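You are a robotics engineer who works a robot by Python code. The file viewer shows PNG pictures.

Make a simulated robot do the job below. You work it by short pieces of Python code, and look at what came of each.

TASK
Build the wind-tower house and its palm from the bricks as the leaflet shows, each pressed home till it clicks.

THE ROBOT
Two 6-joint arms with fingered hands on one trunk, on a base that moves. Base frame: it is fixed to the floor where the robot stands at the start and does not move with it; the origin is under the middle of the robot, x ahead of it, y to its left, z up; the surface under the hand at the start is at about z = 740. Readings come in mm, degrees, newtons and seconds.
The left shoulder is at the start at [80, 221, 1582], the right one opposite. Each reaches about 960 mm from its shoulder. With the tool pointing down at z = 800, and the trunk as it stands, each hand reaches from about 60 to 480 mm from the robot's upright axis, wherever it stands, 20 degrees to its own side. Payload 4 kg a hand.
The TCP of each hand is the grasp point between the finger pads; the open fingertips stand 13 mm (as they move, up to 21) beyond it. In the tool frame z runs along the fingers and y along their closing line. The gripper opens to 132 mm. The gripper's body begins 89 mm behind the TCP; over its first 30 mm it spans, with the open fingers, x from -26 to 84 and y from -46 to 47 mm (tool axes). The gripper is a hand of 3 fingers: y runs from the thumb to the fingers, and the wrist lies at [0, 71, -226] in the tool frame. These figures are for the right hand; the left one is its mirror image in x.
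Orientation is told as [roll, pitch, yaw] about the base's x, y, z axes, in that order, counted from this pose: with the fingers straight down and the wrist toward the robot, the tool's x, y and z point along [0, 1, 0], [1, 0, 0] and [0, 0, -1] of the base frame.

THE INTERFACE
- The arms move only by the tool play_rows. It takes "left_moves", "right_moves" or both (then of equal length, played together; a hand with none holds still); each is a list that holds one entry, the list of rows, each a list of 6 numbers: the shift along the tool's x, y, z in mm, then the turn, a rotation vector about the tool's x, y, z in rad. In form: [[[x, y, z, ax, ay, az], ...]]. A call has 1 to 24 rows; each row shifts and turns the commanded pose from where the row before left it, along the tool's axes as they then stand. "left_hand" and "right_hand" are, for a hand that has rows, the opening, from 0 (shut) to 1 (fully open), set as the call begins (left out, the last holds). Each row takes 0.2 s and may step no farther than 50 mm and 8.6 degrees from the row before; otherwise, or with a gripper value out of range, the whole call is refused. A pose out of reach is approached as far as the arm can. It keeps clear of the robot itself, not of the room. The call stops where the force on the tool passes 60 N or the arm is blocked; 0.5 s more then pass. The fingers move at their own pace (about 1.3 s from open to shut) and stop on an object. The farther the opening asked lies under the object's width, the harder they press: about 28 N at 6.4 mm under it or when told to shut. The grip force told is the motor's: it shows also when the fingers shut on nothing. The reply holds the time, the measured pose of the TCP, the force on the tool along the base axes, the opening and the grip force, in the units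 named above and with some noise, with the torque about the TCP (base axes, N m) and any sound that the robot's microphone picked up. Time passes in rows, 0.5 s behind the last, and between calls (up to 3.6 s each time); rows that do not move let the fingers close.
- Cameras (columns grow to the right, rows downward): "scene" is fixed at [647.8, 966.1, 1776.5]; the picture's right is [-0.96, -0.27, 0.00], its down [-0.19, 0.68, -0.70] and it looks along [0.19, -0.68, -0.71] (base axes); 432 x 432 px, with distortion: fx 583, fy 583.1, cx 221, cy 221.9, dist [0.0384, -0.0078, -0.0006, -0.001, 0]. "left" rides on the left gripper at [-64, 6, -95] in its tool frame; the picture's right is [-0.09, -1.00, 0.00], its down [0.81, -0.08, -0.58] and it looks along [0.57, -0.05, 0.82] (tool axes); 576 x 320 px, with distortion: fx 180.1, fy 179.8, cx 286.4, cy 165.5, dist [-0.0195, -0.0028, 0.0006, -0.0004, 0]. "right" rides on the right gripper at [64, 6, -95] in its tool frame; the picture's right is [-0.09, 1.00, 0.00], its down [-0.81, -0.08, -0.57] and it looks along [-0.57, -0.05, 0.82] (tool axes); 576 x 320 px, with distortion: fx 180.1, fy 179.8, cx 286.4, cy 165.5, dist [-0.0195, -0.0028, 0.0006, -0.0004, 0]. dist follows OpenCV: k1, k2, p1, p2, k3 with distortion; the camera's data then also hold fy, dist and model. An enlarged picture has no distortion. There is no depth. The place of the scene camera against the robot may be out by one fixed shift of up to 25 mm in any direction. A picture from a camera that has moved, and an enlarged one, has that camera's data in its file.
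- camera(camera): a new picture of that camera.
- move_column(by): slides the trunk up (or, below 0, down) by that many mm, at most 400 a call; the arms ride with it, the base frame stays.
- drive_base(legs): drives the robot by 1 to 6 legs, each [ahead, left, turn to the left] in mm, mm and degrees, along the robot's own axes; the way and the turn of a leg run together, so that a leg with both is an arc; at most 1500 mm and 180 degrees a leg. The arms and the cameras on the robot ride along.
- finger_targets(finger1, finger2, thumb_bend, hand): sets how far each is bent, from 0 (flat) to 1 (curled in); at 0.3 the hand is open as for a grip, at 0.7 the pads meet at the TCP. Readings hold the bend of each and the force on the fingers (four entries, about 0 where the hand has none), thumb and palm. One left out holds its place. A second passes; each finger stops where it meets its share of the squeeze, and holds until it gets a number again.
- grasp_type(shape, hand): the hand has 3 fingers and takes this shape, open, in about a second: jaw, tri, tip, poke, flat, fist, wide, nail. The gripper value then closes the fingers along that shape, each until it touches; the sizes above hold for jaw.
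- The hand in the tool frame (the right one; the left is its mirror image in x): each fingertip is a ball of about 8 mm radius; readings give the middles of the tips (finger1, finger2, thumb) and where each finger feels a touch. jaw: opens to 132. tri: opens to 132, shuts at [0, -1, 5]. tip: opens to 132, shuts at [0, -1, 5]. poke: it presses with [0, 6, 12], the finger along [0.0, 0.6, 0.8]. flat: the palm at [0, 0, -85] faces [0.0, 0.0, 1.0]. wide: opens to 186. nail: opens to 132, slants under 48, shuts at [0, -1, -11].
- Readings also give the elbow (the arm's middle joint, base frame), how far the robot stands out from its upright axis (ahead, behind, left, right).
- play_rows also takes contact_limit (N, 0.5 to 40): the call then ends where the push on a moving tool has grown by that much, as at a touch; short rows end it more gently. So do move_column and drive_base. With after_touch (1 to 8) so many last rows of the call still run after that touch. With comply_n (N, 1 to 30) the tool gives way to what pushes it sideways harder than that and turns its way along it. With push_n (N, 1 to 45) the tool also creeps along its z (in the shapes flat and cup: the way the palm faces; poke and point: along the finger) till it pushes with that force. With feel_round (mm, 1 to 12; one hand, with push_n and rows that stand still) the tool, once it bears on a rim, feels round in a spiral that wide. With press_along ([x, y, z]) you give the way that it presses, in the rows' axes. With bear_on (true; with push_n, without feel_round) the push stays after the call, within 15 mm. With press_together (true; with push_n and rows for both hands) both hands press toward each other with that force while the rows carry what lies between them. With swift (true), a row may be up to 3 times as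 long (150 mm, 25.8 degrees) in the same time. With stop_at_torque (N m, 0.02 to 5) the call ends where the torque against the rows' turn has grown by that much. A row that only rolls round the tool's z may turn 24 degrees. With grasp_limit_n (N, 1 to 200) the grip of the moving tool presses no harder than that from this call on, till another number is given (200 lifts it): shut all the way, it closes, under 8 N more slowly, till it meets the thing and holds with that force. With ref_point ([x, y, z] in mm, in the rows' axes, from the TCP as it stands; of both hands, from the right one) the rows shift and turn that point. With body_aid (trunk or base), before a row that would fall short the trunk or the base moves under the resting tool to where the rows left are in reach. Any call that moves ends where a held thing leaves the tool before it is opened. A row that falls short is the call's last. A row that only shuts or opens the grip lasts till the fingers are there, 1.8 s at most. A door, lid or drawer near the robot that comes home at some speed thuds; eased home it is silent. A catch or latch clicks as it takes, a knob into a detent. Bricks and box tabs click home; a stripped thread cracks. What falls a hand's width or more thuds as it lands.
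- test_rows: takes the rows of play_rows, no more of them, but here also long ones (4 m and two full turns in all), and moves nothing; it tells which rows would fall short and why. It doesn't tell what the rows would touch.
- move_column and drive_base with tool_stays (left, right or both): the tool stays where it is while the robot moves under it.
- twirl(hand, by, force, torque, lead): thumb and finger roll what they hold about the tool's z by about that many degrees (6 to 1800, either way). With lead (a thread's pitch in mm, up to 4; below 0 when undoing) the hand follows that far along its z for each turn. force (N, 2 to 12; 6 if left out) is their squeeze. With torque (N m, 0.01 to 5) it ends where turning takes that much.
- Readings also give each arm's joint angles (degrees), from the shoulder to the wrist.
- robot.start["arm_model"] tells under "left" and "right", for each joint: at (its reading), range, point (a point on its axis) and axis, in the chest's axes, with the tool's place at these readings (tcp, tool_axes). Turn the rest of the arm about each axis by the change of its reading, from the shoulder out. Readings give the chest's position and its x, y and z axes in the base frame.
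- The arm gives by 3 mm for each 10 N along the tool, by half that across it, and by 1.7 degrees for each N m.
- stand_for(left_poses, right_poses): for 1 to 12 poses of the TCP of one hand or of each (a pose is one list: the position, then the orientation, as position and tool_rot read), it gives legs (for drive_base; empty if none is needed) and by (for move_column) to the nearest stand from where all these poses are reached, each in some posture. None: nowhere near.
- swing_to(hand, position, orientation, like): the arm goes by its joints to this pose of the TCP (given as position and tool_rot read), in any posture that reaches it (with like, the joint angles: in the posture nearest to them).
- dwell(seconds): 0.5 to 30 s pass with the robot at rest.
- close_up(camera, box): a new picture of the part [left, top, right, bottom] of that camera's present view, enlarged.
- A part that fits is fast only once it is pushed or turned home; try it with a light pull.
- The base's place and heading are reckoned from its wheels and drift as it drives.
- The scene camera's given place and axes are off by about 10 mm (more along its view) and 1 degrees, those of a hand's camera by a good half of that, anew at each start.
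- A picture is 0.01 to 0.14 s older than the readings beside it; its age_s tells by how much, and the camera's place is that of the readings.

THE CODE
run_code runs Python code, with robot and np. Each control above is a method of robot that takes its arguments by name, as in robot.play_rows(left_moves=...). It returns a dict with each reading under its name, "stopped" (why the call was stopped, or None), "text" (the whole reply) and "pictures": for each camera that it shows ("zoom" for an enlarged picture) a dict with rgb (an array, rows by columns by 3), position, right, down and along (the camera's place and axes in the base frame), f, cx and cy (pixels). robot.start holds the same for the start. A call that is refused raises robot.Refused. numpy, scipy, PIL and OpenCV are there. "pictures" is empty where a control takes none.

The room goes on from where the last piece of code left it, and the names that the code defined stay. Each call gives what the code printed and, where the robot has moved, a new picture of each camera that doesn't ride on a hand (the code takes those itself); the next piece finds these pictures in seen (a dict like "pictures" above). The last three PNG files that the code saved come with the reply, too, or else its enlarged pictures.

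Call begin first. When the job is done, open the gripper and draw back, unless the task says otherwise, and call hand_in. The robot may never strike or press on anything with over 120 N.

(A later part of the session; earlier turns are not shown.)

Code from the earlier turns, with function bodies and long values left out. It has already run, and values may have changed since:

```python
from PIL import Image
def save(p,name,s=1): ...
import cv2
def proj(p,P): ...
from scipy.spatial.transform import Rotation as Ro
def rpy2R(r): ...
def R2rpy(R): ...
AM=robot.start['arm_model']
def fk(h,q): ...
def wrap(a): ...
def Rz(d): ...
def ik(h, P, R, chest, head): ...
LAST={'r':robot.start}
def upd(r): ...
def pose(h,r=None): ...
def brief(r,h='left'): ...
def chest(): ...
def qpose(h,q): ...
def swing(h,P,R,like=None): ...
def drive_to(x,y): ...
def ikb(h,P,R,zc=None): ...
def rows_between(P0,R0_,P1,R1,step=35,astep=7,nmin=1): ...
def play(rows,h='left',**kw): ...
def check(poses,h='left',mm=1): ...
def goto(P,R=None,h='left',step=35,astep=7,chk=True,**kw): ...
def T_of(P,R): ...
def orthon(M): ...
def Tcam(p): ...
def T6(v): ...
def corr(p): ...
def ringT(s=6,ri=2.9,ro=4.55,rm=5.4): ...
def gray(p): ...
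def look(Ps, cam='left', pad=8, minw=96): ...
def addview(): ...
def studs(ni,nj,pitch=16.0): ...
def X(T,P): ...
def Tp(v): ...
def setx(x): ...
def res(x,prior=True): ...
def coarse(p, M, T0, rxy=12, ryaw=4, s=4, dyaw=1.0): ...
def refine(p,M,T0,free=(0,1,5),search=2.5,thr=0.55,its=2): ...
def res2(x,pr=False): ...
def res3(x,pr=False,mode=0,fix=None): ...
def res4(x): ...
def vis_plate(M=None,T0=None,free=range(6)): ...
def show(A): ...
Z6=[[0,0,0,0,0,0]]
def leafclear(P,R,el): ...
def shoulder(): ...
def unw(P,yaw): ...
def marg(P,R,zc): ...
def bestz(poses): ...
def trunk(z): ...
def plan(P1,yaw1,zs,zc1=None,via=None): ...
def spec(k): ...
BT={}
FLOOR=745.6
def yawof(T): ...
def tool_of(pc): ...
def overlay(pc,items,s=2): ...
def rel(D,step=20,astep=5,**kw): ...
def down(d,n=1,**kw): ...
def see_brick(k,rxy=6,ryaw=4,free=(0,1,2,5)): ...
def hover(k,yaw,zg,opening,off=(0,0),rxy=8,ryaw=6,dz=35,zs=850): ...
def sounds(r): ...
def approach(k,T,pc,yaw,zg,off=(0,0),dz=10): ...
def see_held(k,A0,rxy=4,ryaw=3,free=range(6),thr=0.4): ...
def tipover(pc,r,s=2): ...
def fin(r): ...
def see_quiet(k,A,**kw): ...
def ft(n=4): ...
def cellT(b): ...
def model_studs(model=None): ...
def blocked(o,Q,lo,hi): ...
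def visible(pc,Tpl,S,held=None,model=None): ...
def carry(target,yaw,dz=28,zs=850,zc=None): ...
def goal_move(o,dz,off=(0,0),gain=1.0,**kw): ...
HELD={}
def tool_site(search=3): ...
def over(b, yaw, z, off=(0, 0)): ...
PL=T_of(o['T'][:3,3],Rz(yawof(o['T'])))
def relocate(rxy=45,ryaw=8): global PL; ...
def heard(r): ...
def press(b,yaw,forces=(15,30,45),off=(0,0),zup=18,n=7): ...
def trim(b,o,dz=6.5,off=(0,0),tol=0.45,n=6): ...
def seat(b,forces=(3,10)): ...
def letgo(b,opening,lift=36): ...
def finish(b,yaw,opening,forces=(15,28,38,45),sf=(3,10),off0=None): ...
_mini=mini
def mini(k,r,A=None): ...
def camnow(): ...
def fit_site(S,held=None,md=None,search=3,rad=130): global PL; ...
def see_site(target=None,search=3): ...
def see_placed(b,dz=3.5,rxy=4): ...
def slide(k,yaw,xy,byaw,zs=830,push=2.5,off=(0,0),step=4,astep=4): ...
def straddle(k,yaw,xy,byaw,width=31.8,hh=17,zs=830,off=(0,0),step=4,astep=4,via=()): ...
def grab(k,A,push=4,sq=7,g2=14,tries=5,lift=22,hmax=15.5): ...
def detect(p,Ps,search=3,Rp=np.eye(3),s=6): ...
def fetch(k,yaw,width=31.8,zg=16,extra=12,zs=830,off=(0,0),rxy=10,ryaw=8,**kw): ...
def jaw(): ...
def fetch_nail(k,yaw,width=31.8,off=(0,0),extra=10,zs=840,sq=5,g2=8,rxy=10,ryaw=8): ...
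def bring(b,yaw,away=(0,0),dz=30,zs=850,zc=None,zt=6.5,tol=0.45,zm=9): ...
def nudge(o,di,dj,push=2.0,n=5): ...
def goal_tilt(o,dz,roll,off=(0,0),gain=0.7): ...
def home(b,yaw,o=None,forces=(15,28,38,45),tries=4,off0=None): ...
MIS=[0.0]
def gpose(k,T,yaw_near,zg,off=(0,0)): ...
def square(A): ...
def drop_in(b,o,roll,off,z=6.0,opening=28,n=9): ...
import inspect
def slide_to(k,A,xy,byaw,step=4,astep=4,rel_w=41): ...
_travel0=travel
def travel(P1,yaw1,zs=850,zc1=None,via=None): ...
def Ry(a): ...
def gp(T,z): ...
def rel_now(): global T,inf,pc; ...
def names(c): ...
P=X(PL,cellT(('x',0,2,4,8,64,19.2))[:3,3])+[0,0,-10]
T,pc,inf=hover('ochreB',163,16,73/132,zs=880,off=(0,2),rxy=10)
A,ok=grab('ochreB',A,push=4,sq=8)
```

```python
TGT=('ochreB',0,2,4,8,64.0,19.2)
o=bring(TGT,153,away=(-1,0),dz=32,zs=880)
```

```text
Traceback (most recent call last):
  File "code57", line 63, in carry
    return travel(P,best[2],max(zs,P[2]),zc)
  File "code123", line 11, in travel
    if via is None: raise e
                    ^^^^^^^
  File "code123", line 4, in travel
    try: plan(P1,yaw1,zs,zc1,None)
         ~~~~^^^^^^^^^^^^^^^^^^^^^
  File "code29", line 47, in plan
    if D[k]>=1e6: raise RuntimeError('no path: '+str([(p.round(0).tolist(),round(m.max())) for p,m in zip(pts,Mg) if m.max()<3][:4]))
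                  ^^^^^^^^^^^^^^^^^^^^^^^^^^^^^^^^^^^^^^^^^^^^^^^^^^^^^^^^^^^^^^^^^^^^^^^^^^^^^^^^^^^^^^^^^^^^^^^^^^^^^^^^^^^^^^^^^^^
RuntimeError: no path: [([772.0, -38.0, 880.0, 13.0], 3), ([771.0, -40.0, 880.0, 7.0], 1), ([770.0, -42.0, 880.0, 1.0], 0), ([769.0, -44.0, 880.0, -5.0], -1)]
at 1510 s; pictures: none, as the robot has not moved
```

```python
def travel(P1,yaw1,zs=850,zc1=None,via=None):
    if via is None:
        try: plan(P1,yaw1,zs,zc1,None)
        except RuntimeError as e:
            P0_,Ra=pose('left'); y0=unw(P0_,R2rpy(Ra)[2]); y1=unw(np.array(P1,float),yaw1)
            for hub in [(900,200),(850,150),(880,100),(780,200)]:
                for zh in (zs,min(zs,840),815):
                    v=[(hub[0],hub[1],zs,y0),(hub[0],hub[1],zh,y0),(hub[0],hub[1],zh,y1),(hub[0],hub[1],zs,y1)]
                    if zh==zs: v=v[1:3]
                    try: plan(P1,yaw1,zs,zc1,v); via=v; print('via',hub,zh); break
                    except RuntimeError as e2: last=e2
                if via is not None: break
            if via is None: print(last); raise e
    return _travel0(P1,yaw1,zs,zc1,via)
o=bring(TGT,153,away=(-1,0),dz=32,zs=880)
```

```text
no path: [([780.0, 200.0, 815.0, -161.0], -7), ([735.0, -64.0, 880.0, -209.0], -3), ([731.0, -88.0, 880.0, -209.0], -5), ([727.0, -112.0, 880.0, -209.0], 3)]
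Traceback (most recent call last):
  File "code57", line 63, in carry
    return travel(P,best[2],max(zs,P[2]),zc)
  File "code144", line 13, in travel
    if via is None: print(last); raise e
                                 ^^^^^^^
  File "code144", line 3, in travel
    try: plan(P1,yaw1,zs,zc1,None)
         ~~~~^^^^^^^^^^^^^^^^^^^^^
  File "code29", line 47, in plan
    if D[k]>=1e6: raise RuntimeError('no path: '+str([(p.round(0).tolist(),round(m.max())) for p,m in zip(pts,Mg) if m.max()<3][:4]))
                  ^^^^^^^^^^^^^^^^^^^^^^^^^^^^^^^^^^^^^^^^^^^^^^^^^^^^^^^^^^^^^^^^^^^^^^^^^^^^^^^^^^^^^^^^^^^^^^^^^^^^^^^^^^^^^^^^^^^
RuntimeError: no path: [([772.0, -38.0, 880.0, 13.0], 3), ([771.0, -40.0, 880.0, 7.0], 1), ([770.0, -42.0, 880.0, 1.0], 0), ([769.0, -44.0, 880.0, -5.0], -1)]
at 1510 s; pictures: none, as the robot has not moved
```

```python
print(yawof(PL),PL[:3,3].round(1),HELD['A'].round(3))
def travel(P1,yaw1,zs=850,zc1=None,via=None):
    if via is None:
        try: plan(P1,yaw1,zs,zc1,None)
        except RuntimeError as e:
            P0_,Ra=pose('left'); y0=unw(P0_,R2rpy(Ra)[2]); y1=unw(np.array(P1,float),yaw1); last=None
            ya=float(np.clip(y0,-130,150)); yb=float(np.clip(y1,-130,150))
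            for hub in [(900,200),(850,150),(880,100),(780,200)]:
                for zh in (zs,min(zs,840),815):
                    v=[(P0_[0],P0_[1],max(zs,P0_[2]),ya),(hub[0],hub[1],zs,ya),(hub[0],hub[1],zh,ya),(hub[0],hub[1],zh,yb),(hub[0],hub[1],zs,yb),(P1[0],P1[1],zs,yb)]
                    v=[p for i,p in enumerate(v) if i==0 or np.abs(np.array(p)-v[i-1]).max()>0.1]
                    try: plan(P1,yaw1,zs,zc1,v); via=v; print('via',hub,zh); break
                    except RuntimeError as e2: last=e2
                if via is not None: break
            if via is None: print(last); raise e
    return _travel0(P1,yaw1,zs,zc1,via)
o=bring(TGT,153,away=(-1,0),dz=32,zs=875); print(LAST['r']['left_joint angles'])
```

```text
-117.28641559672876 [ 660.5 -170.6  751.7] [[ -0.022  -1.     -0.005   2.672]
 [ -1.      0.022   0.012   0.29 ]
 [ -0.012   0.005  -1.    -10.307]
 [  0.      0.      0.      1.   ]]
no path: [([727.0, -112.0, 875.0, -209.0], 3)]
Traceback (most recent call last):
  File "code57", line 63, in carry
    return travel(P,best[2],max(zs,P[2]),zc)
  File "code145", line 15, in travel
    if via is None: print(last); raise e
                                 ^^^^^^^
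  File "code145", line 4, in travel
    try: plan(P1,yaw1,zs,zc1,None)
         ~~~~^^^^^^^^^^^^^^^^^^^^^
  File "code29", line 47, in plan
    if D[k]>=1e6: raise RuntimeError('no path: '+str([(p.round(0).tolist(),round(m.max())) for p,m in zip(pts,Mg) if m.max()<3][:4]))
                  ^^^^^^^^^^^^^^^^^^^^^^^^^^^^^^^^^^^^^^^^^^^^^^^^^^^^^^^^^^^^^^^^^^^^^^^^^^^^^^^^^^^^^^^^^^^^^^^^^^^^^^^^^^^^^^^^^^^
RuntimeError: no path: [([771.0, -40.0, 875.0, 7.0], 2), ([770.0, -42.0, 875.0, 1.0], 1), ([769.0, -44.0, 875.0, -5.0], 0), ([767.0, -46.0, 875.0, -11.0], 0)]
at 1510 s; pictures: none, as the robot has not moved
```

```python
Tt=PL@cellT(TGT)@T_of([0,0,36],Rz(0))@np.linalg.inv(HELD['A'])
if abs(wrap(R2rpy(Tt[:3,:3])[2]-153))>20: Tt=PL@cellT(TGT)@T_of([0,0,36],Rz(180))@np.linalg.inv(HELD['A'])
print(Tt[:3,3].round(1),R2rpy(Tt[:3,:3]).round(1))
r=travel(Tt[:3,3],156,875,1585); print(r['left_joint angles'],r['left_tool_rot'])
o=see_site(TGT); print(yawof(PL))
```

```text
[ 727.1 -111.9  860.6] [ -0.3  -0.7 151.4]
via (900, 200) 875
[23.0, -12.7, 0.0, 88.0, -12.5, -36.8, -160.7] [-0.1, -0.3, 156.1]
off [-0.6   1.56 34.6 ] rot [ 0.8 -0.   4.6] site 14/14 0.13 held 8 0.21 F [-0.4  0.1  0. ] ff 13.5 
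-117.24120938408038
at 1534 s; pictures: scene, a.png
```

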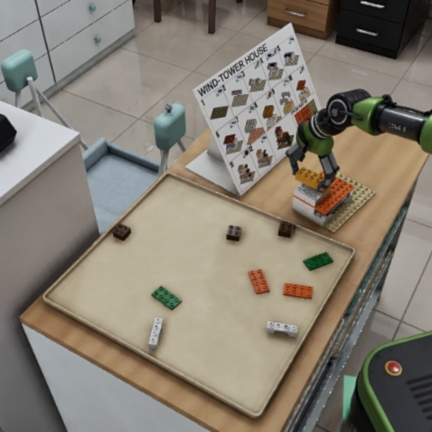

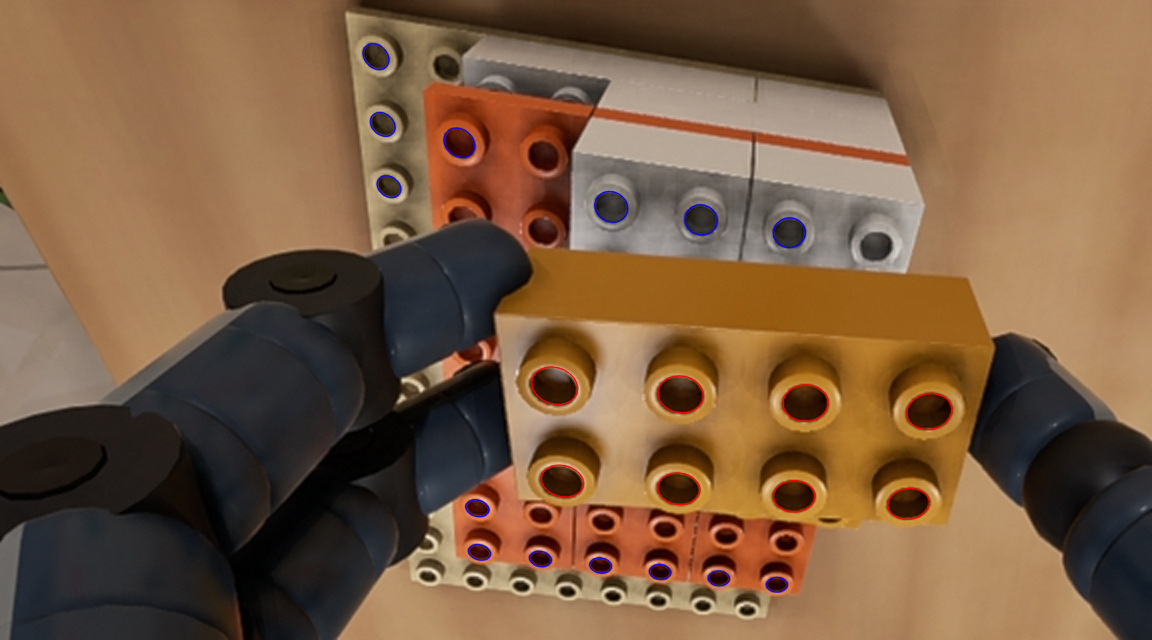

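```python
def descend(b,o,away=(0,0),dz=32,zt=6.5,tol=0.45,zm=9):
    away=np.array(away,float)
    r=goal_move(o,dz-6,away*1.8,step=6); o=see_site(b)
    r=goal_move(o,max(zm,zt+2.5),away*1.3,step=5,contact_limit=4)
    if r['stopped']: print('STOP',r['stopped'])
    o=see_site(b)
    return trim(b,o,dz=zt,off=away*0.25,tol=tol,n=8)
r=goal_move(o,31,(-1.8,0),step=6); o=see_site(TGT); print(r['left_joint angles'])
o=descend(TGT,o,(-1,0)); print(LAST['r']['left_joint angles'])
```

```text
off [-2.28 -0.4  30.64] rot [-0.6 -0.8  0.2] site 10/10 0.09 held 8 0.19 F [ 0.6  0.3 -0.7] ff 13.8 
[24.3, -12.7, 0.0, 87.5, -6.4, -36.1, -170.2]
off [-1.71  0.12 26.36] rot [ 0.1 -0.2 -0.3] site 9/9 0.04 held 8 0.20 F [-0.1 -0.4  0.3] ff 13.8 
off [-1.09 -0.76  8.49] rot [ 0.1 -0.1  0.2] site 13/13 0.12 held 8 0.20 F [ 0.1 -0.6  1. ] ff 13.7 
off [0.25 0.46 6.63] rot [-0.2  0.3  0.1] site 13/13 0.11 held 8 0.19 F [-0.2  0.1 -0.3] ff 13.7 
off [-0.26  1.27  6.03] rot [-0.   0.2  0.1] site 13/13 0.10 held 8 0.20 F [-0.1  0.3 -0.1] ff 13.8 
off [0.03 0.16 7.21] rot [0.  0.1 0.1] site 14/14 0.05 held 8 0.20 F [-0.2  0.3 -0.2] ff 13.8 
[23.2, -11.2, 0.0, 81.8, -9.8, -31.7, -166.6]
at 1540 s; pictures: scene, a.png
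```

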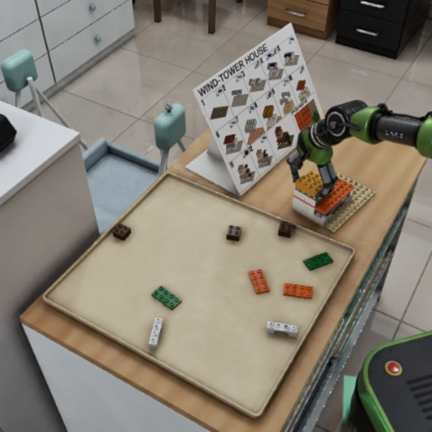

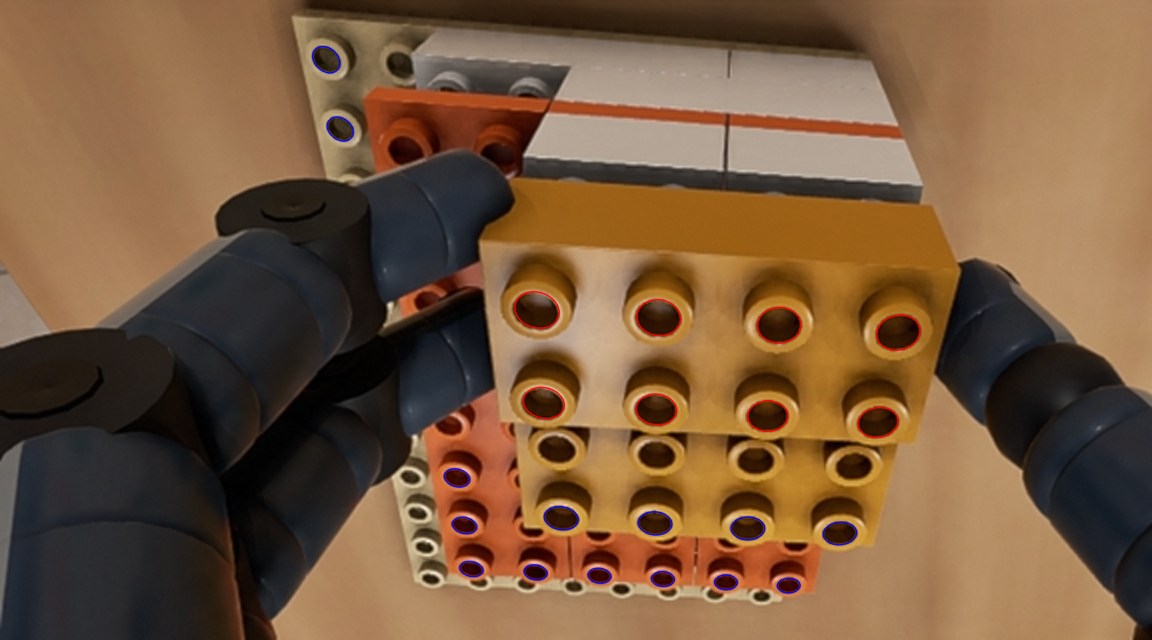

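```python
o,ok=finish(TGT,-116,74,sf=(3,10)); print(ok)
```

```text
off [0.23 0.24 2.97] rot [ 0.  -0.3 -0. ] site 13/13 0.16 held 8 0.19 F [-0.2 -0.2  1. ] ff 13.3 
off [-0.05  0.1   2.9 ] rot [ 0.3 -0.6  0. ] site 17/17 0.06 held 8 0.18 F [-1.7  1.6  8.2] ff 13.4 
  open F [0.4, 0.0, -0.2] 
ochreB lies off [-0.04  0.11  3.03] rot [ 0.08 -0.62  0.  ] site 25/25 0.10 brick 8 0.09
 press at [-1.5 -0. ]
  push 15 z 12.9 F [0.6, 3.2, 12.8]  
  push 28 z 9.6 F [-5.4, -1.3, 28.5]  ['heard: click']
ochreB lies off [-0.07  0.07  0.02] rot [-0.08 -0.11 -0.08] site 48/48 0.11 brick 8 0.09
True
at 1565 s; pictures: scene, a.png
```

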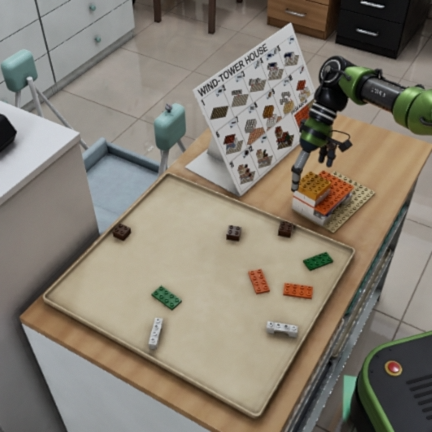

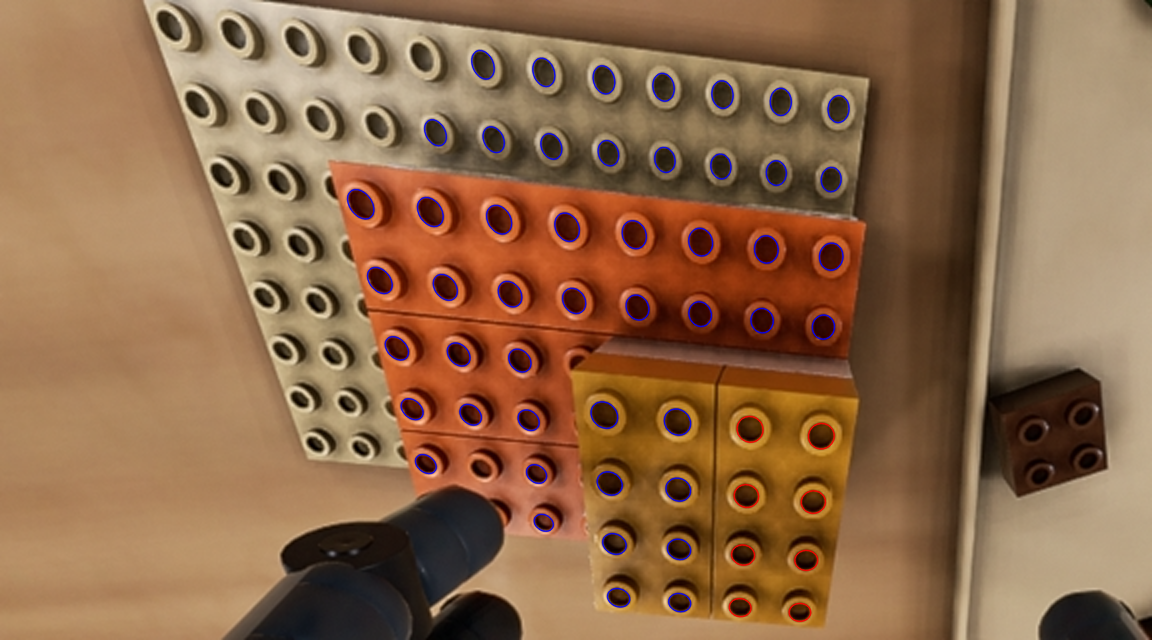

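```python
for P,yw in [((720,259,760),4),((720,259,760),-176),((720,259,760),-86),((968,335,760),-84)]:
    P=np.array(P,float); print(P,yw,np.round(bestz([(P,rpy2R([0,0,yw])),(P+[0,0,60],rpy2R([0,0,yw]))]),0))
for b in [('x',0,4,7,8,83.2,19.2),('x',0,4,4,5,83.2,19.2)]:
    P=X(PL,cellT(b)[:3,3])+[0,0,-10]; print([(yw,np.round(bestz([(P+[0,0,30],rpy2R([0,0,yw]))])[1])) for yw in (152.7,160,-27,-117,63)])
T,pc,inf=hover('archB',-176,16,74/132,zs=885,rxy=10)
save(robot.camera(camera='left')['pictures']['left'],'b.png',2); print(LAST['r']['left_joint angles'])
```

```text
[720. 259. 760.] 4 [1570.    9.]
[720. 259. 760.] -176 [1585.    9.]
[720. 259. 760.] -86 [1585.   28.]
[968. 335. 760.] -84 [1390.   24.]
[(152.7, np.float64(9.0)), (160, np.float64(22.0)), (-27, np.float64(1.0)), (-117, np.float64(23.0)), (63, np.float64(34.0))]
[(152.7, np.float64(13.0)), (160, np.float64(26.0)), (-27, np.float64(-1.0)), (-117, np.float64(21.0)), (63, np.float64(33.0))]
trunk 1585.0 margin 9
via (900, 200) 885
brick [-0.9 -2.8  0.4] 3.6 n 4 rms 0.03 sc 0.68
[99.1, -8.3, 0.0, 72.4, 39.6, -36.9, 117.4]
at 1588 s; pictures: scene, a.png, b.png
```

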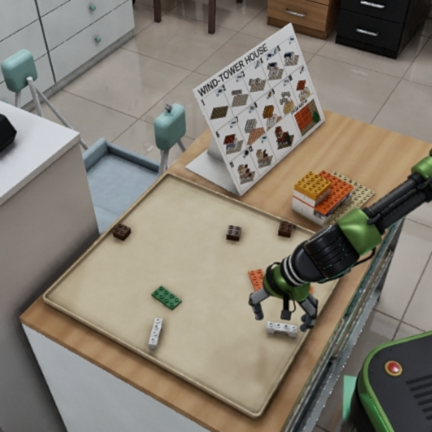

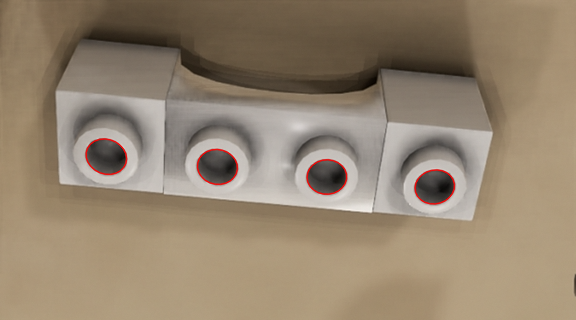

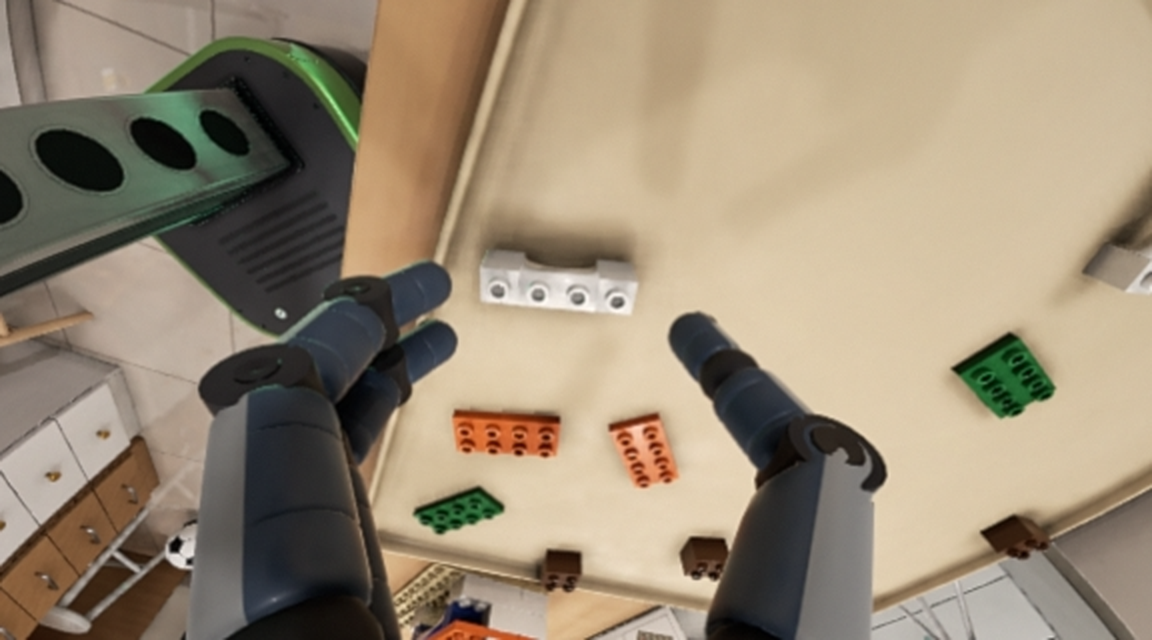

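```python
BT['archB']=T
pcw=corr(look(X(T,[[-70,-30,-10],[-70,30,-10],[35,30,0],[35,-30,-24]]),pad=6))
im=Image.fromarray(pcw['rgb']).resize((1152,640),Image.BICUBIC); from PIL import ImageDraw
dr=ImageDraw.Draw(im)
for x_ in (-40,-45,-50,-55,-60):
    uv=proj(pcw,X(T,[[x_,-14,-23.8+13],[x_,14,-23.8+13]]))*2+0.5; dr.line([tuple(uv[0]),tuple(uv[1])],fill=(255,0,0)); dr.text(tuple(uv[0]),str(x_),fill=(0,0,255))
box=lambda z:[[-31.9,-7.9,z],[31.9,-7.9,z],[31.9,7.9,z],[-31.9,7.9,z],[-31.9,-7.9,z]]
for z in (-4.6,-23.8):
    uv=proj(pcw,X(T,box(z)))*2+0.5; dr.line([tuple(u) for u in uv],fill=(0,200,0))
im.save('a.png')
```

```text
at 1588 s; pictures: a.png
```

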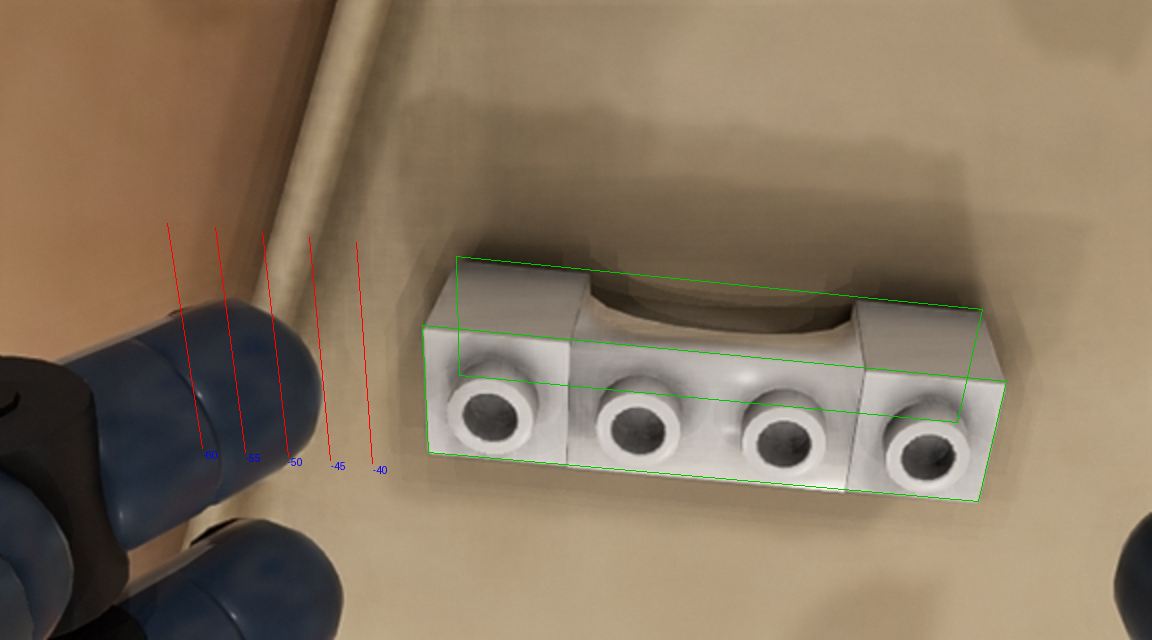

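```python
straddle('archB',-86,(724,258),72,width=15.8,hh=15,zs=810,step=3,astep=3)
```

```text
trunk 1585.0 margin 28
brick [-0.4 -0.9  0.2] 3.7 n 4 rms 0.23 sc 0.62
to go [-0.   0.2  8.5] [ 0.1 -0.  -0.1] n 4 rms 0.09
brick in tool [ 0.2 -0.1 -4.4] F [-0.8, 0.4, -0.7]
w 14.9 gf 0.0 z 766.3 F [0.02, -0.24, 0.17] tips [[-12.4, 16.1, 6.3], [12.2, 17.3, 5.9], [0.3, -17.0, 4.5]] ff [0.0, 0.0, 0.1, 0.0, 0.0, 0.0]  
slide [722.1, 258.9, 765.1] [-0.3, -0.4, -1.1]  
archB [723.  256.9 769.8] 66.2 4 0.04
at 1612 s; pictures: scene, a.png, b.png
```

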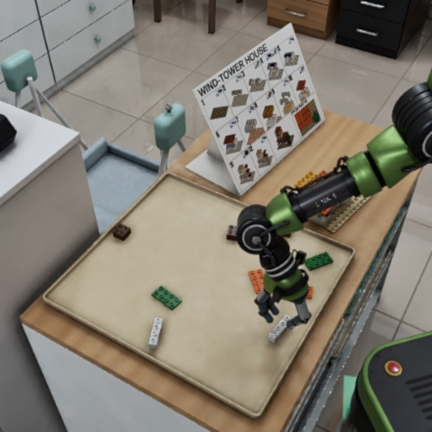

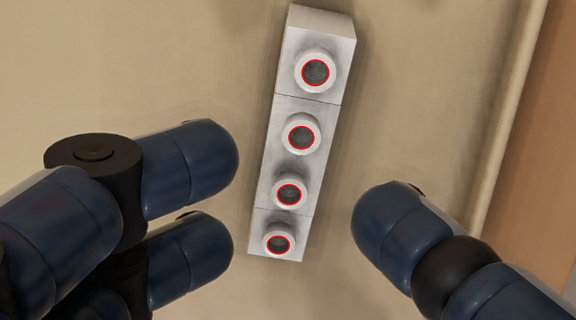

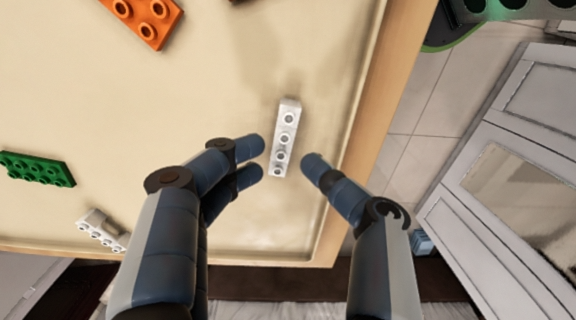

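```python
T,pc,inf=hover('archB',-114,16,73/132,zs=812); BT['archB']=T
A=approach('archB',T,pc,-114,16)
r=play(Z6*8,push_n=4); A=mini('archB',r,A)
r=play(Z6*8,push_n=4,hand=0,grasp_limit_n=6); A=mini('archB',r,A)
```

```text
trunk 1585.0 margin 25
brick [ 0.6  1.1 -0. ] 65.9 n 4 rms 0.1 sc 0.62
to go [ 0.1 -0.2  9. ] [ 0.5 -0.1 -0.1] n 4 rms 0.07
brick in tool [-0.  -0.1 -7.5] F [0.2, 0.2, -0.3]
h [ 6.9 12.2 11. ] xy [-0.4  0.3] tilt [16.  0.] up -0.4 n4/0.21 w 72.9 sp 90.0 gf 0.1 F [-0.5, 0.07, 3.28] ff [2.6, 2.3, 0.1]  
h [ 7.2 13.1 10.4] xy [-0.6  2.6] tilt [13.3  1.2] up -0.0 n4/0.27 w 59.1 sp 75.8 gf 6.0 F [-0.31, -0.47, 4.0] ff [5.5, 3.6, 5.3]
at 1624 s; pictures: scene, a.png
```

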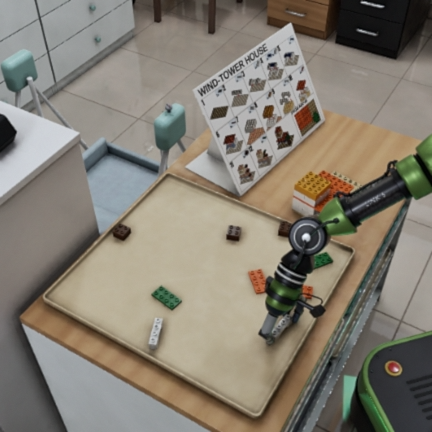

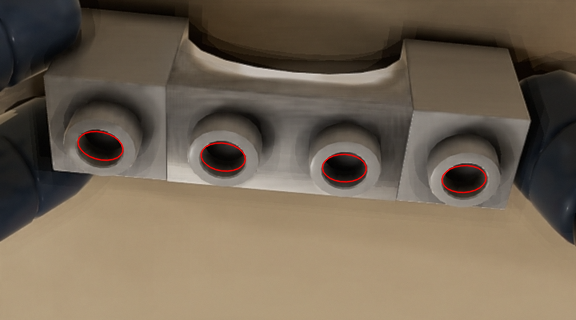

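```python
def archlines():
    a,b=31.9,7.9; L=[]
    for s in (-1,1):
        L+=[([-a,s*b,-4.6],[a,s*b,-4.6]),([s*a,-b,-4.6],[s*a,b,-4.6])]
        for t in (-1,1): L+=[([s*a,t*b,-4.6],[s*a,t*b,-23.8]),([s*a,t*b,-23.8],[s*16,t*b,-23.8]),([s*16,t*b,-23.8],[s*16,t*b,-18])]
    return np.array(L,float)
def showarch(pc,T,name='a.png',s=2):
    im=overlay(pc,[(T,studs(4,1),(255,0,0))],s)
    for l in archlines():
        uv=(proj(pc,X(T,l))+0.5)*s-0.5; cv2.polylines(im,[np.round(uv*16).astype(np.int32)],False,(0,220,0),1,cv2.LINE_AA,4)
    Image.fromarray(im).save(name)
A0=square(A); A0=A.copy(); z=A0[:3,2]; A0[:3,:3]=Ro.align_vectors([[0,0,-1]],[z])[0].as_matrix()@A0[:3,:3]
M=studs(4,1); pc=corr(look(X(T_of(*pose('left'))@A0,archlines().reshape(-1,3)),pad=8)); T,inf=refine(pc,M,tool_of(pc)@A0,(0,1,2,5),1.5,0.35,2); print(inf['n'],inf['rms'],(np.linalg.inv(tool_of(pc))@T).round(3))
showarch(pc,T)
```

```text
4 0.3887847549300632 [[  0.018  -1.     -0.     -0.415]
 [ -1.     -0.018  -0.      2.588]
 [ -0.     -0.     -1.    -10.113]
 [  0.      0.      0.      1.   ]]
at 1624 s; pictures: a.png
```

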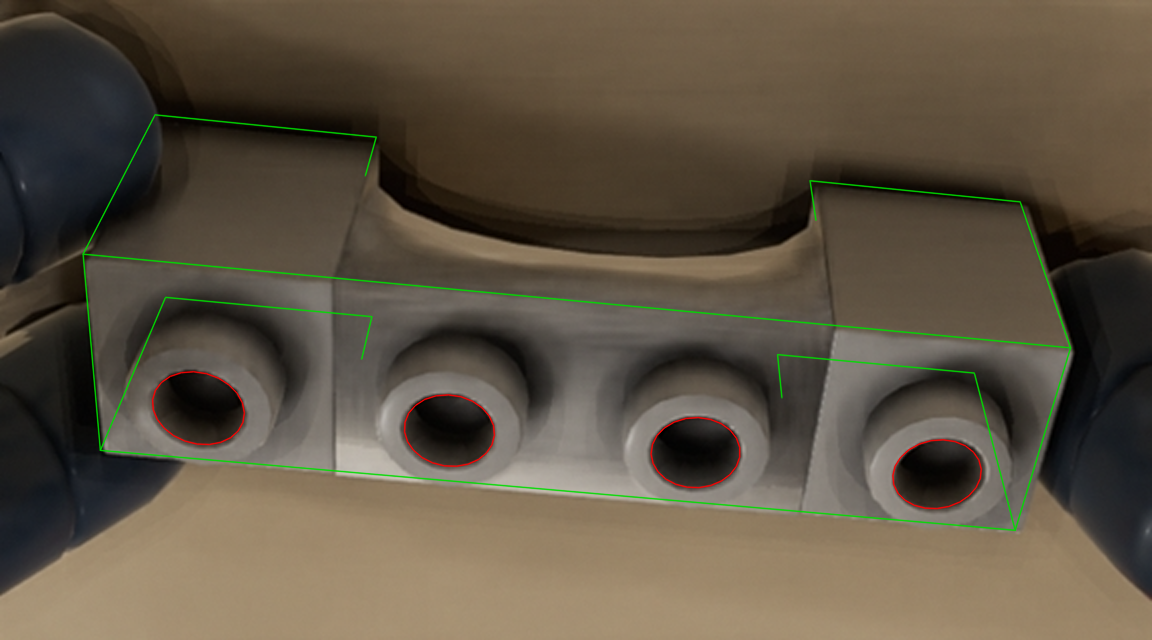

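```python
src=inspect.getsource(_mini).replace('def mini(','def _mini(').replace('refine(pc,M,T,range(6),2,0.4,2)','refine(pc,M,T,range(6) if nj>1 else (0,1,2,4,5),2,0.4,2)')
exec(src)
A=np.linalg.inv(tool_of(pc))@T
r=play([[0,0,-11,0,0,0]]*2+Z6*2); A=mini('archB',r,A)
up=(T_of(*pose('left'))@A)[2,3]-23.8-FLOOR
if up>10:
    r=play(Z6*4,hand=0,grasp_limit_n=13); A=mini('archB',r,A); HELD.clear(); HELD.update(k='archB',A=A)
pc=corr(look(X(T_of(*pose('left'))@A,archlines().reshape(-1,3)),pad=8)); showarch(pc,tool_of(pc)@A)
```

```text
h [ 9.4 10.   9.5] xy [-0.5  2.2] tilt [-0.   1.3] up 19.5 n4/0.07 w 58.7 sp 75.3 gf 5.5 F [-0.38, -0.27, 0.03] ff [3.3, 2.4, 5.8]  
h [12.3 13.5  9. ] xy [-0.9  7.4] tilt [-0.1  4.6] up 18.3 n4/0.07 w 52.0 sp 66.4 gf 12.6 F [-0.05, -0.06, 0.11] ff [11.7, 8.4, 11.4]
at 1626 s; pictures: scene, a.png
```

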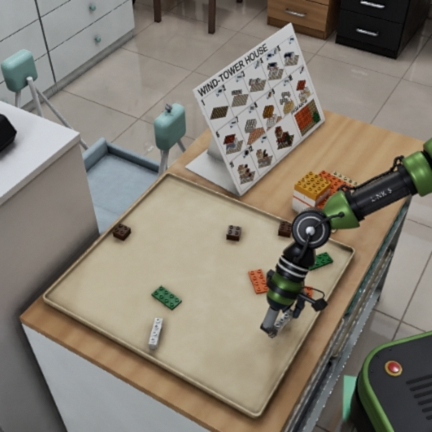

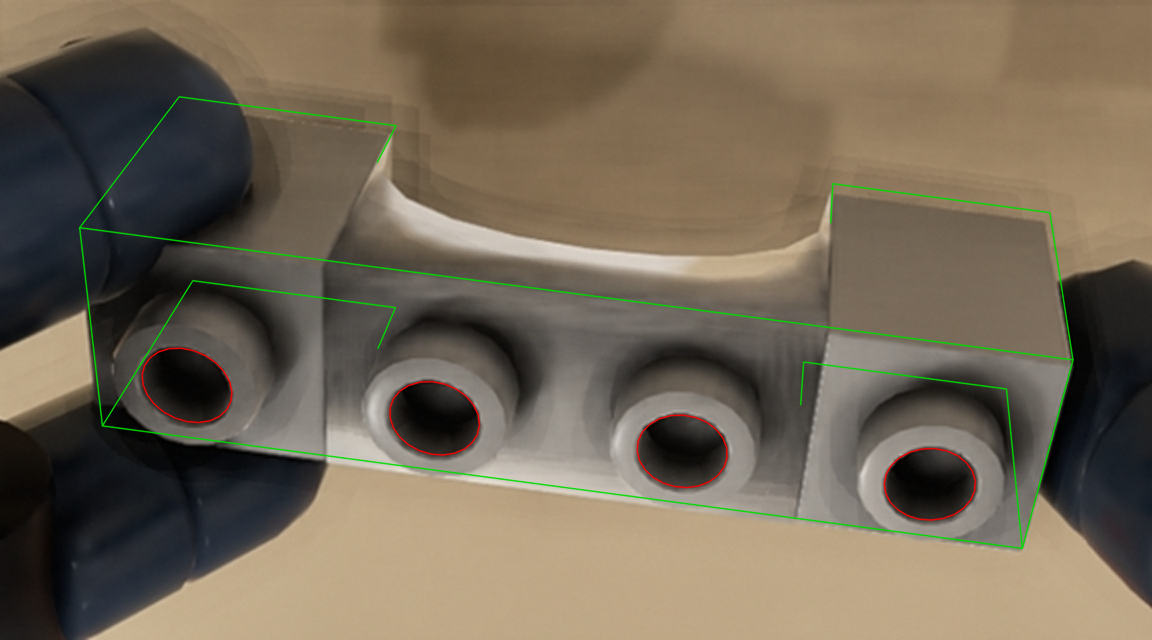

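```python
r=play(Z6*3,hand=0,grasp_limit_n=4); A=mini('archB',r,A)
Tb=T_of(*pose('left'))@A; low=X(Tb,archlines().reshape(-1,3))[:,2].min()-FLOOR; print('lowest',low)
r=down(low-1.0,4,contact_limit=2); r=play(Z6*6,push_n=1.5); A=mini('archB',r,A)
pc=corr(look(X(T_of(*pose('left'))@A,archlines().reshape(-1,3)),pad=8)); showarch(pc,tool_of(pc)@A)
```

```text
h [11.7 12.3  8.6] xy [-1.   7.1] tilt [-0.1  4.1] up 17.6 n4/0.08 w 50.8 sp 67.5 gf 4.2 F [-0.3, 0.08, 0.26] ff [8.4, 8.1, 3.7]  
lowest 16.791133548682524
h [12.9 12.   8.8] xy [-0.8  7. ] tilt [-0.1  3.7] up 0.8 n4/0.07 w 51.2 sp 67.8 gf 3.5 F [-0.09, 0.28, -0.07] ff [8.9, 8.3, 3.7]
at 1629 s; pictures: scene, a.png
```

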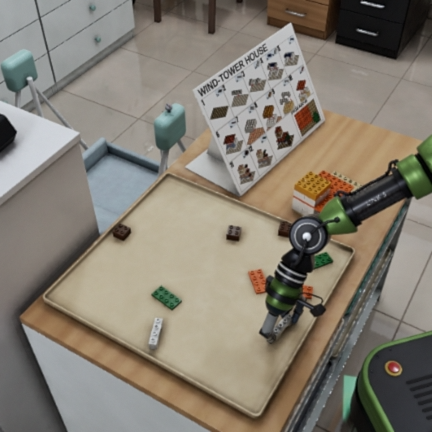

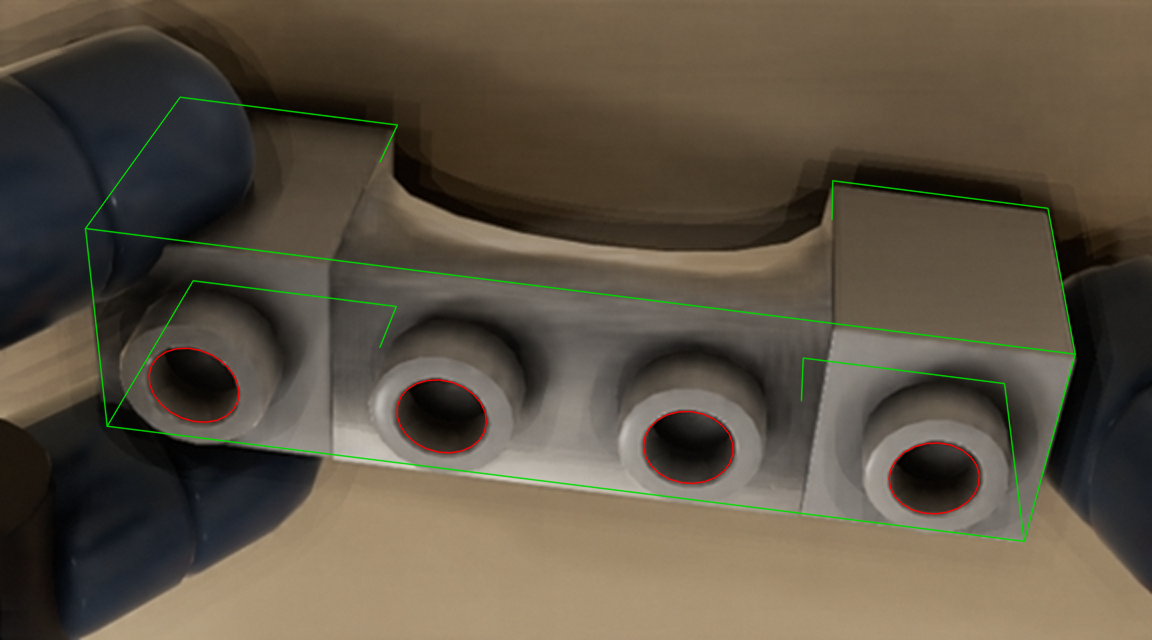

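```python
r=play(Z6*6,hand=76/132); A1=A.copy(); fin(r)
pc=corr(look(X(T_of(*pose('left'))@A,archlines().reshape(-1,3)*[1.5,1,1]),pad=8)); save(pc,'a.png',2)
```

```text
w 77.0 gf 0.0 z 762.1 F [-0.19, 0.02, 1.42] tips [[-12.1, 49.9, 4.6], [12.0, 45.6, 5.4], [0.7, -47.2, 3.9]] ff [7.2, 7.1, 0.0, 0.0, 0.0, 0.1]
at 1632 s; pictures: scene, a.png
```

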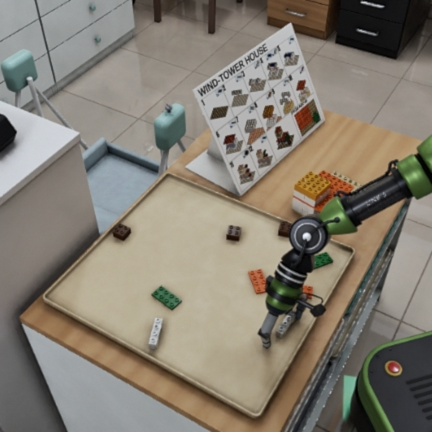

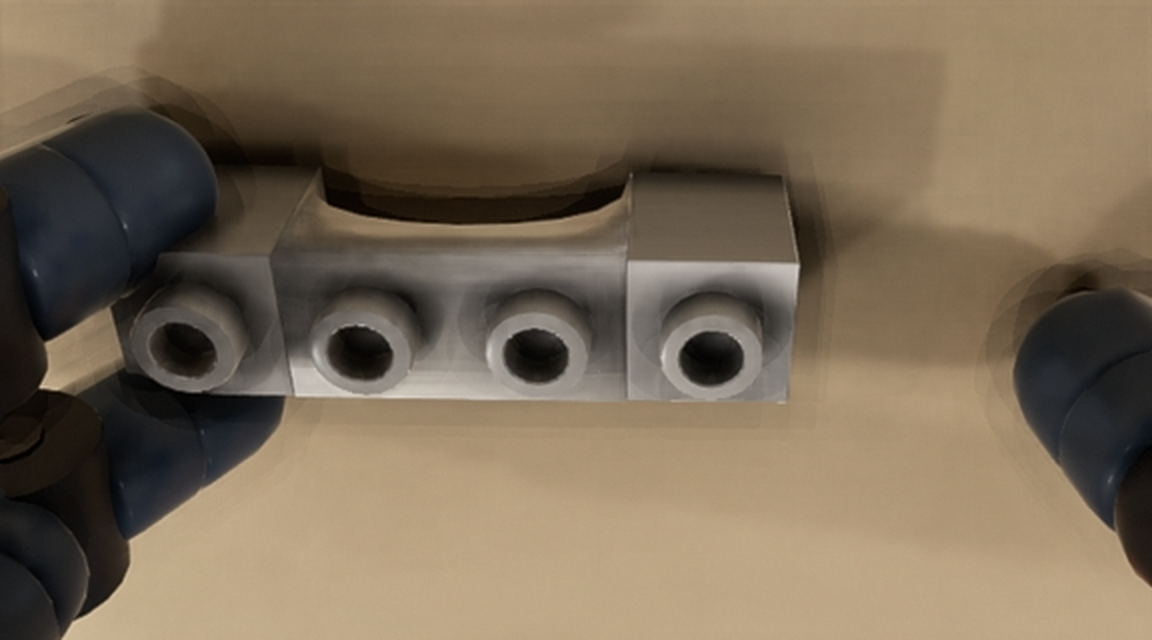

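```python
print({k:v for k,v in LAST['r'].items() if 'left' in k and ('bend' in k or 'finger' in k)})
r=upd(robot.finger_targets(hand='left',finger2=0.37)); fin(r)
pc=corr(look(X(T_of(*pose('left'))@A,archlines().reshape(-1,3)*[1.8,3,1]),pad=8)); save(pc,'a.png',2)
```

```text
{'left_bend': [0.45, 0.47, 0.47], 'left_finger forces': [7.2, 7.1, 0.0, 0.0, 0.0, 0.1], 'left_fingertips': [[-12.1, 49.9, 4.6], [12.0, 45.6, 5.4], [0.7, -47.2, 3.9]]}
w 82.8 gf 6.7 z 762.1 F [-0.34, -0.22, 1.69] tips [[-12.1, 49.9, 4.6], [11.5, 46.3, 5.0], [0.7, -47.2, 3.9]] ff [7.1, 7.1, 0.1, 0.0, 0.0, 0.0]
at 1633 s; pictures: scene, a.png
```

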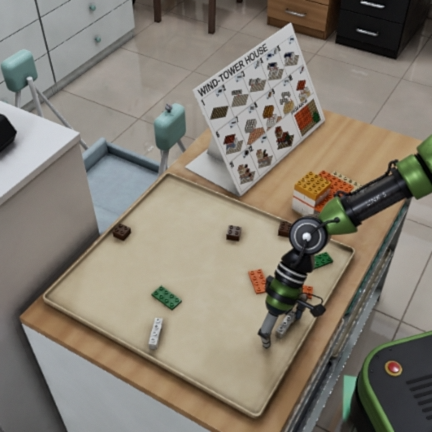

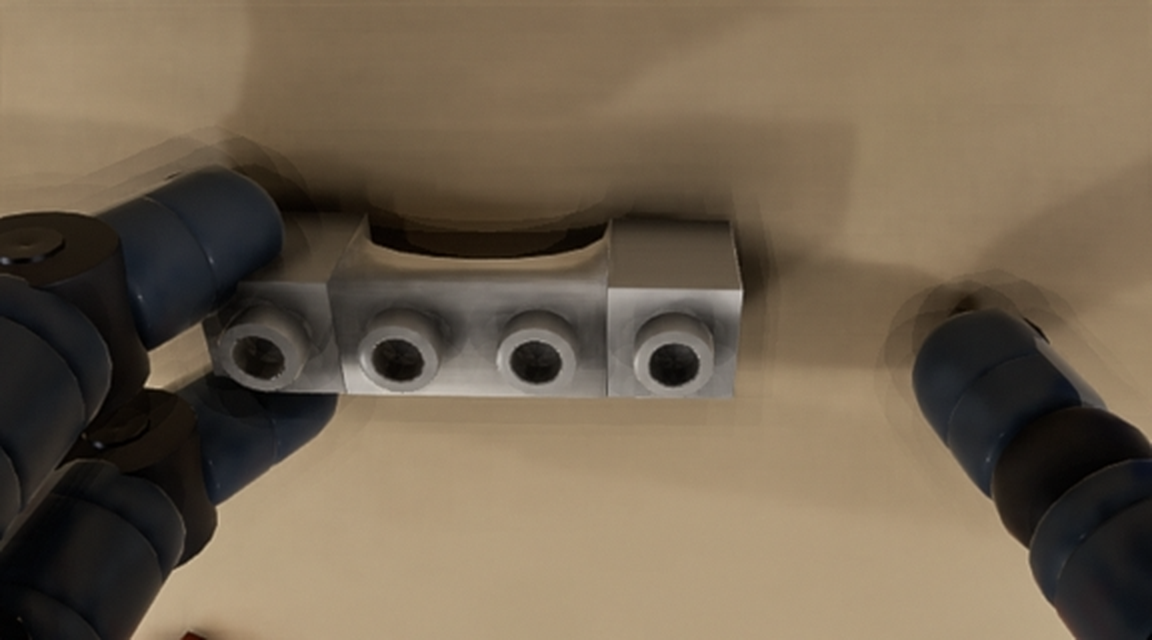

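```python
r=play(Z6*2,grasp_limit_n=200); fin(r); print(r['left_bend'])
r=upd(robot.finger_targets(hand='left',finger2=0.38)); fin(r); print(r['left_bend'])
pc=corr(look(X(T_of(*pose('left'))@A,archlines().reshape(-1,3)*[1.8,3,1]),pad=8)); save(pc,'a.png',2)
```

```text
w 81.1 gf 0.0 z 761.2 F [-0.12, 0.17, 0.32] tips [[-11.9, 47.0, 5.0], [12.0, 63.8, 4.9], [0.7, -47.2, 3.9]] ff [0.1, 0.0, 0.0, 0.0, 0.0, 0.0] stopped in row 2 (left hand): the held thing left the tool; the commanded pose is now the measured one ['stopped in row 2 (left hand): the held thing left the tool; the commanded pose is now the measured one']
[0.46, 0.36, 0.47]
w 81.1 gf 0.1 z 761.2 F [0.14, -0.1, 0.11] tips [[-11.9, 47.0, 5.0], [12.7, 60.8, 5.4], [0.7, -47.2, 3.9]] ff [0.1, 0.0, 0.0, 0.0, 0.1, 0.1]  
[0.46, 0.38, 0.47]
at 1635 s; pictures: scene, a.png
```

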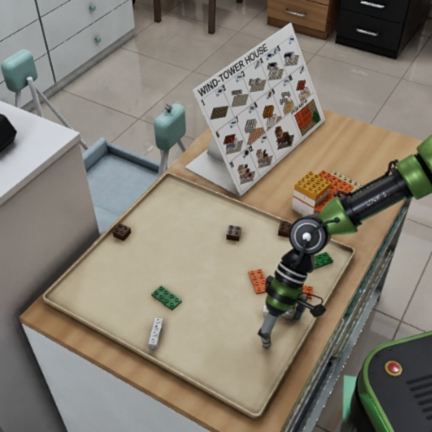

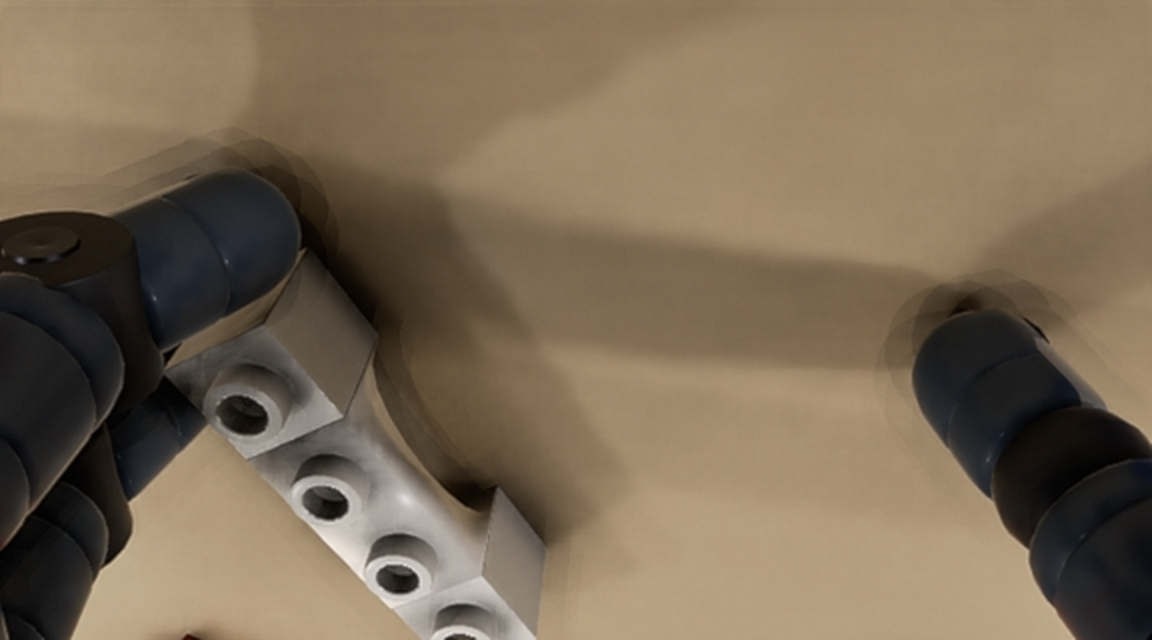

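```python
Tt0=T_of(*pose('left'))
r=play(Z6*5,hand=120/132); r=play([[0,0,-7,0,0,0]]*5+Z6); jaw(); HELD.clear()
best=None
for ang in (40,55,70,-40,-55,-70):
  for cen in ([24,28],[28,32],[20,24]):
    BT['archB']=Tp([*X(Tt0,[cen[0],cen[1],0])[:2],769.4,66+ang])
    if best is None: pc=corr(look(X(Tt0,[[-20,-10,0],[80,-10,0],[80,70,0],[-20,70,0]]),pad=8))
    T,sc=coarse(pc,studs(4,1),BT['archB'],8,9)
    if best is None or sc>best[0]: best=(sc,T)
BT['archB']=best[1]; T,pc,inf=see_brick('archB',4,3); BT['archB']=T; print(best[0],T[:3,3].round(1),yawof(T),inf['n'],inf['rms']); showarch(pc,T)
save(robot.camera(camera='left')['pictures']['left'],'b.png',2)
```

```text
0.63922155 [733.7 218.2 769.5] 7.57568544699848 4 0.11167581180318198
at 1638 s; pictures: scene, a.png, b.png
```

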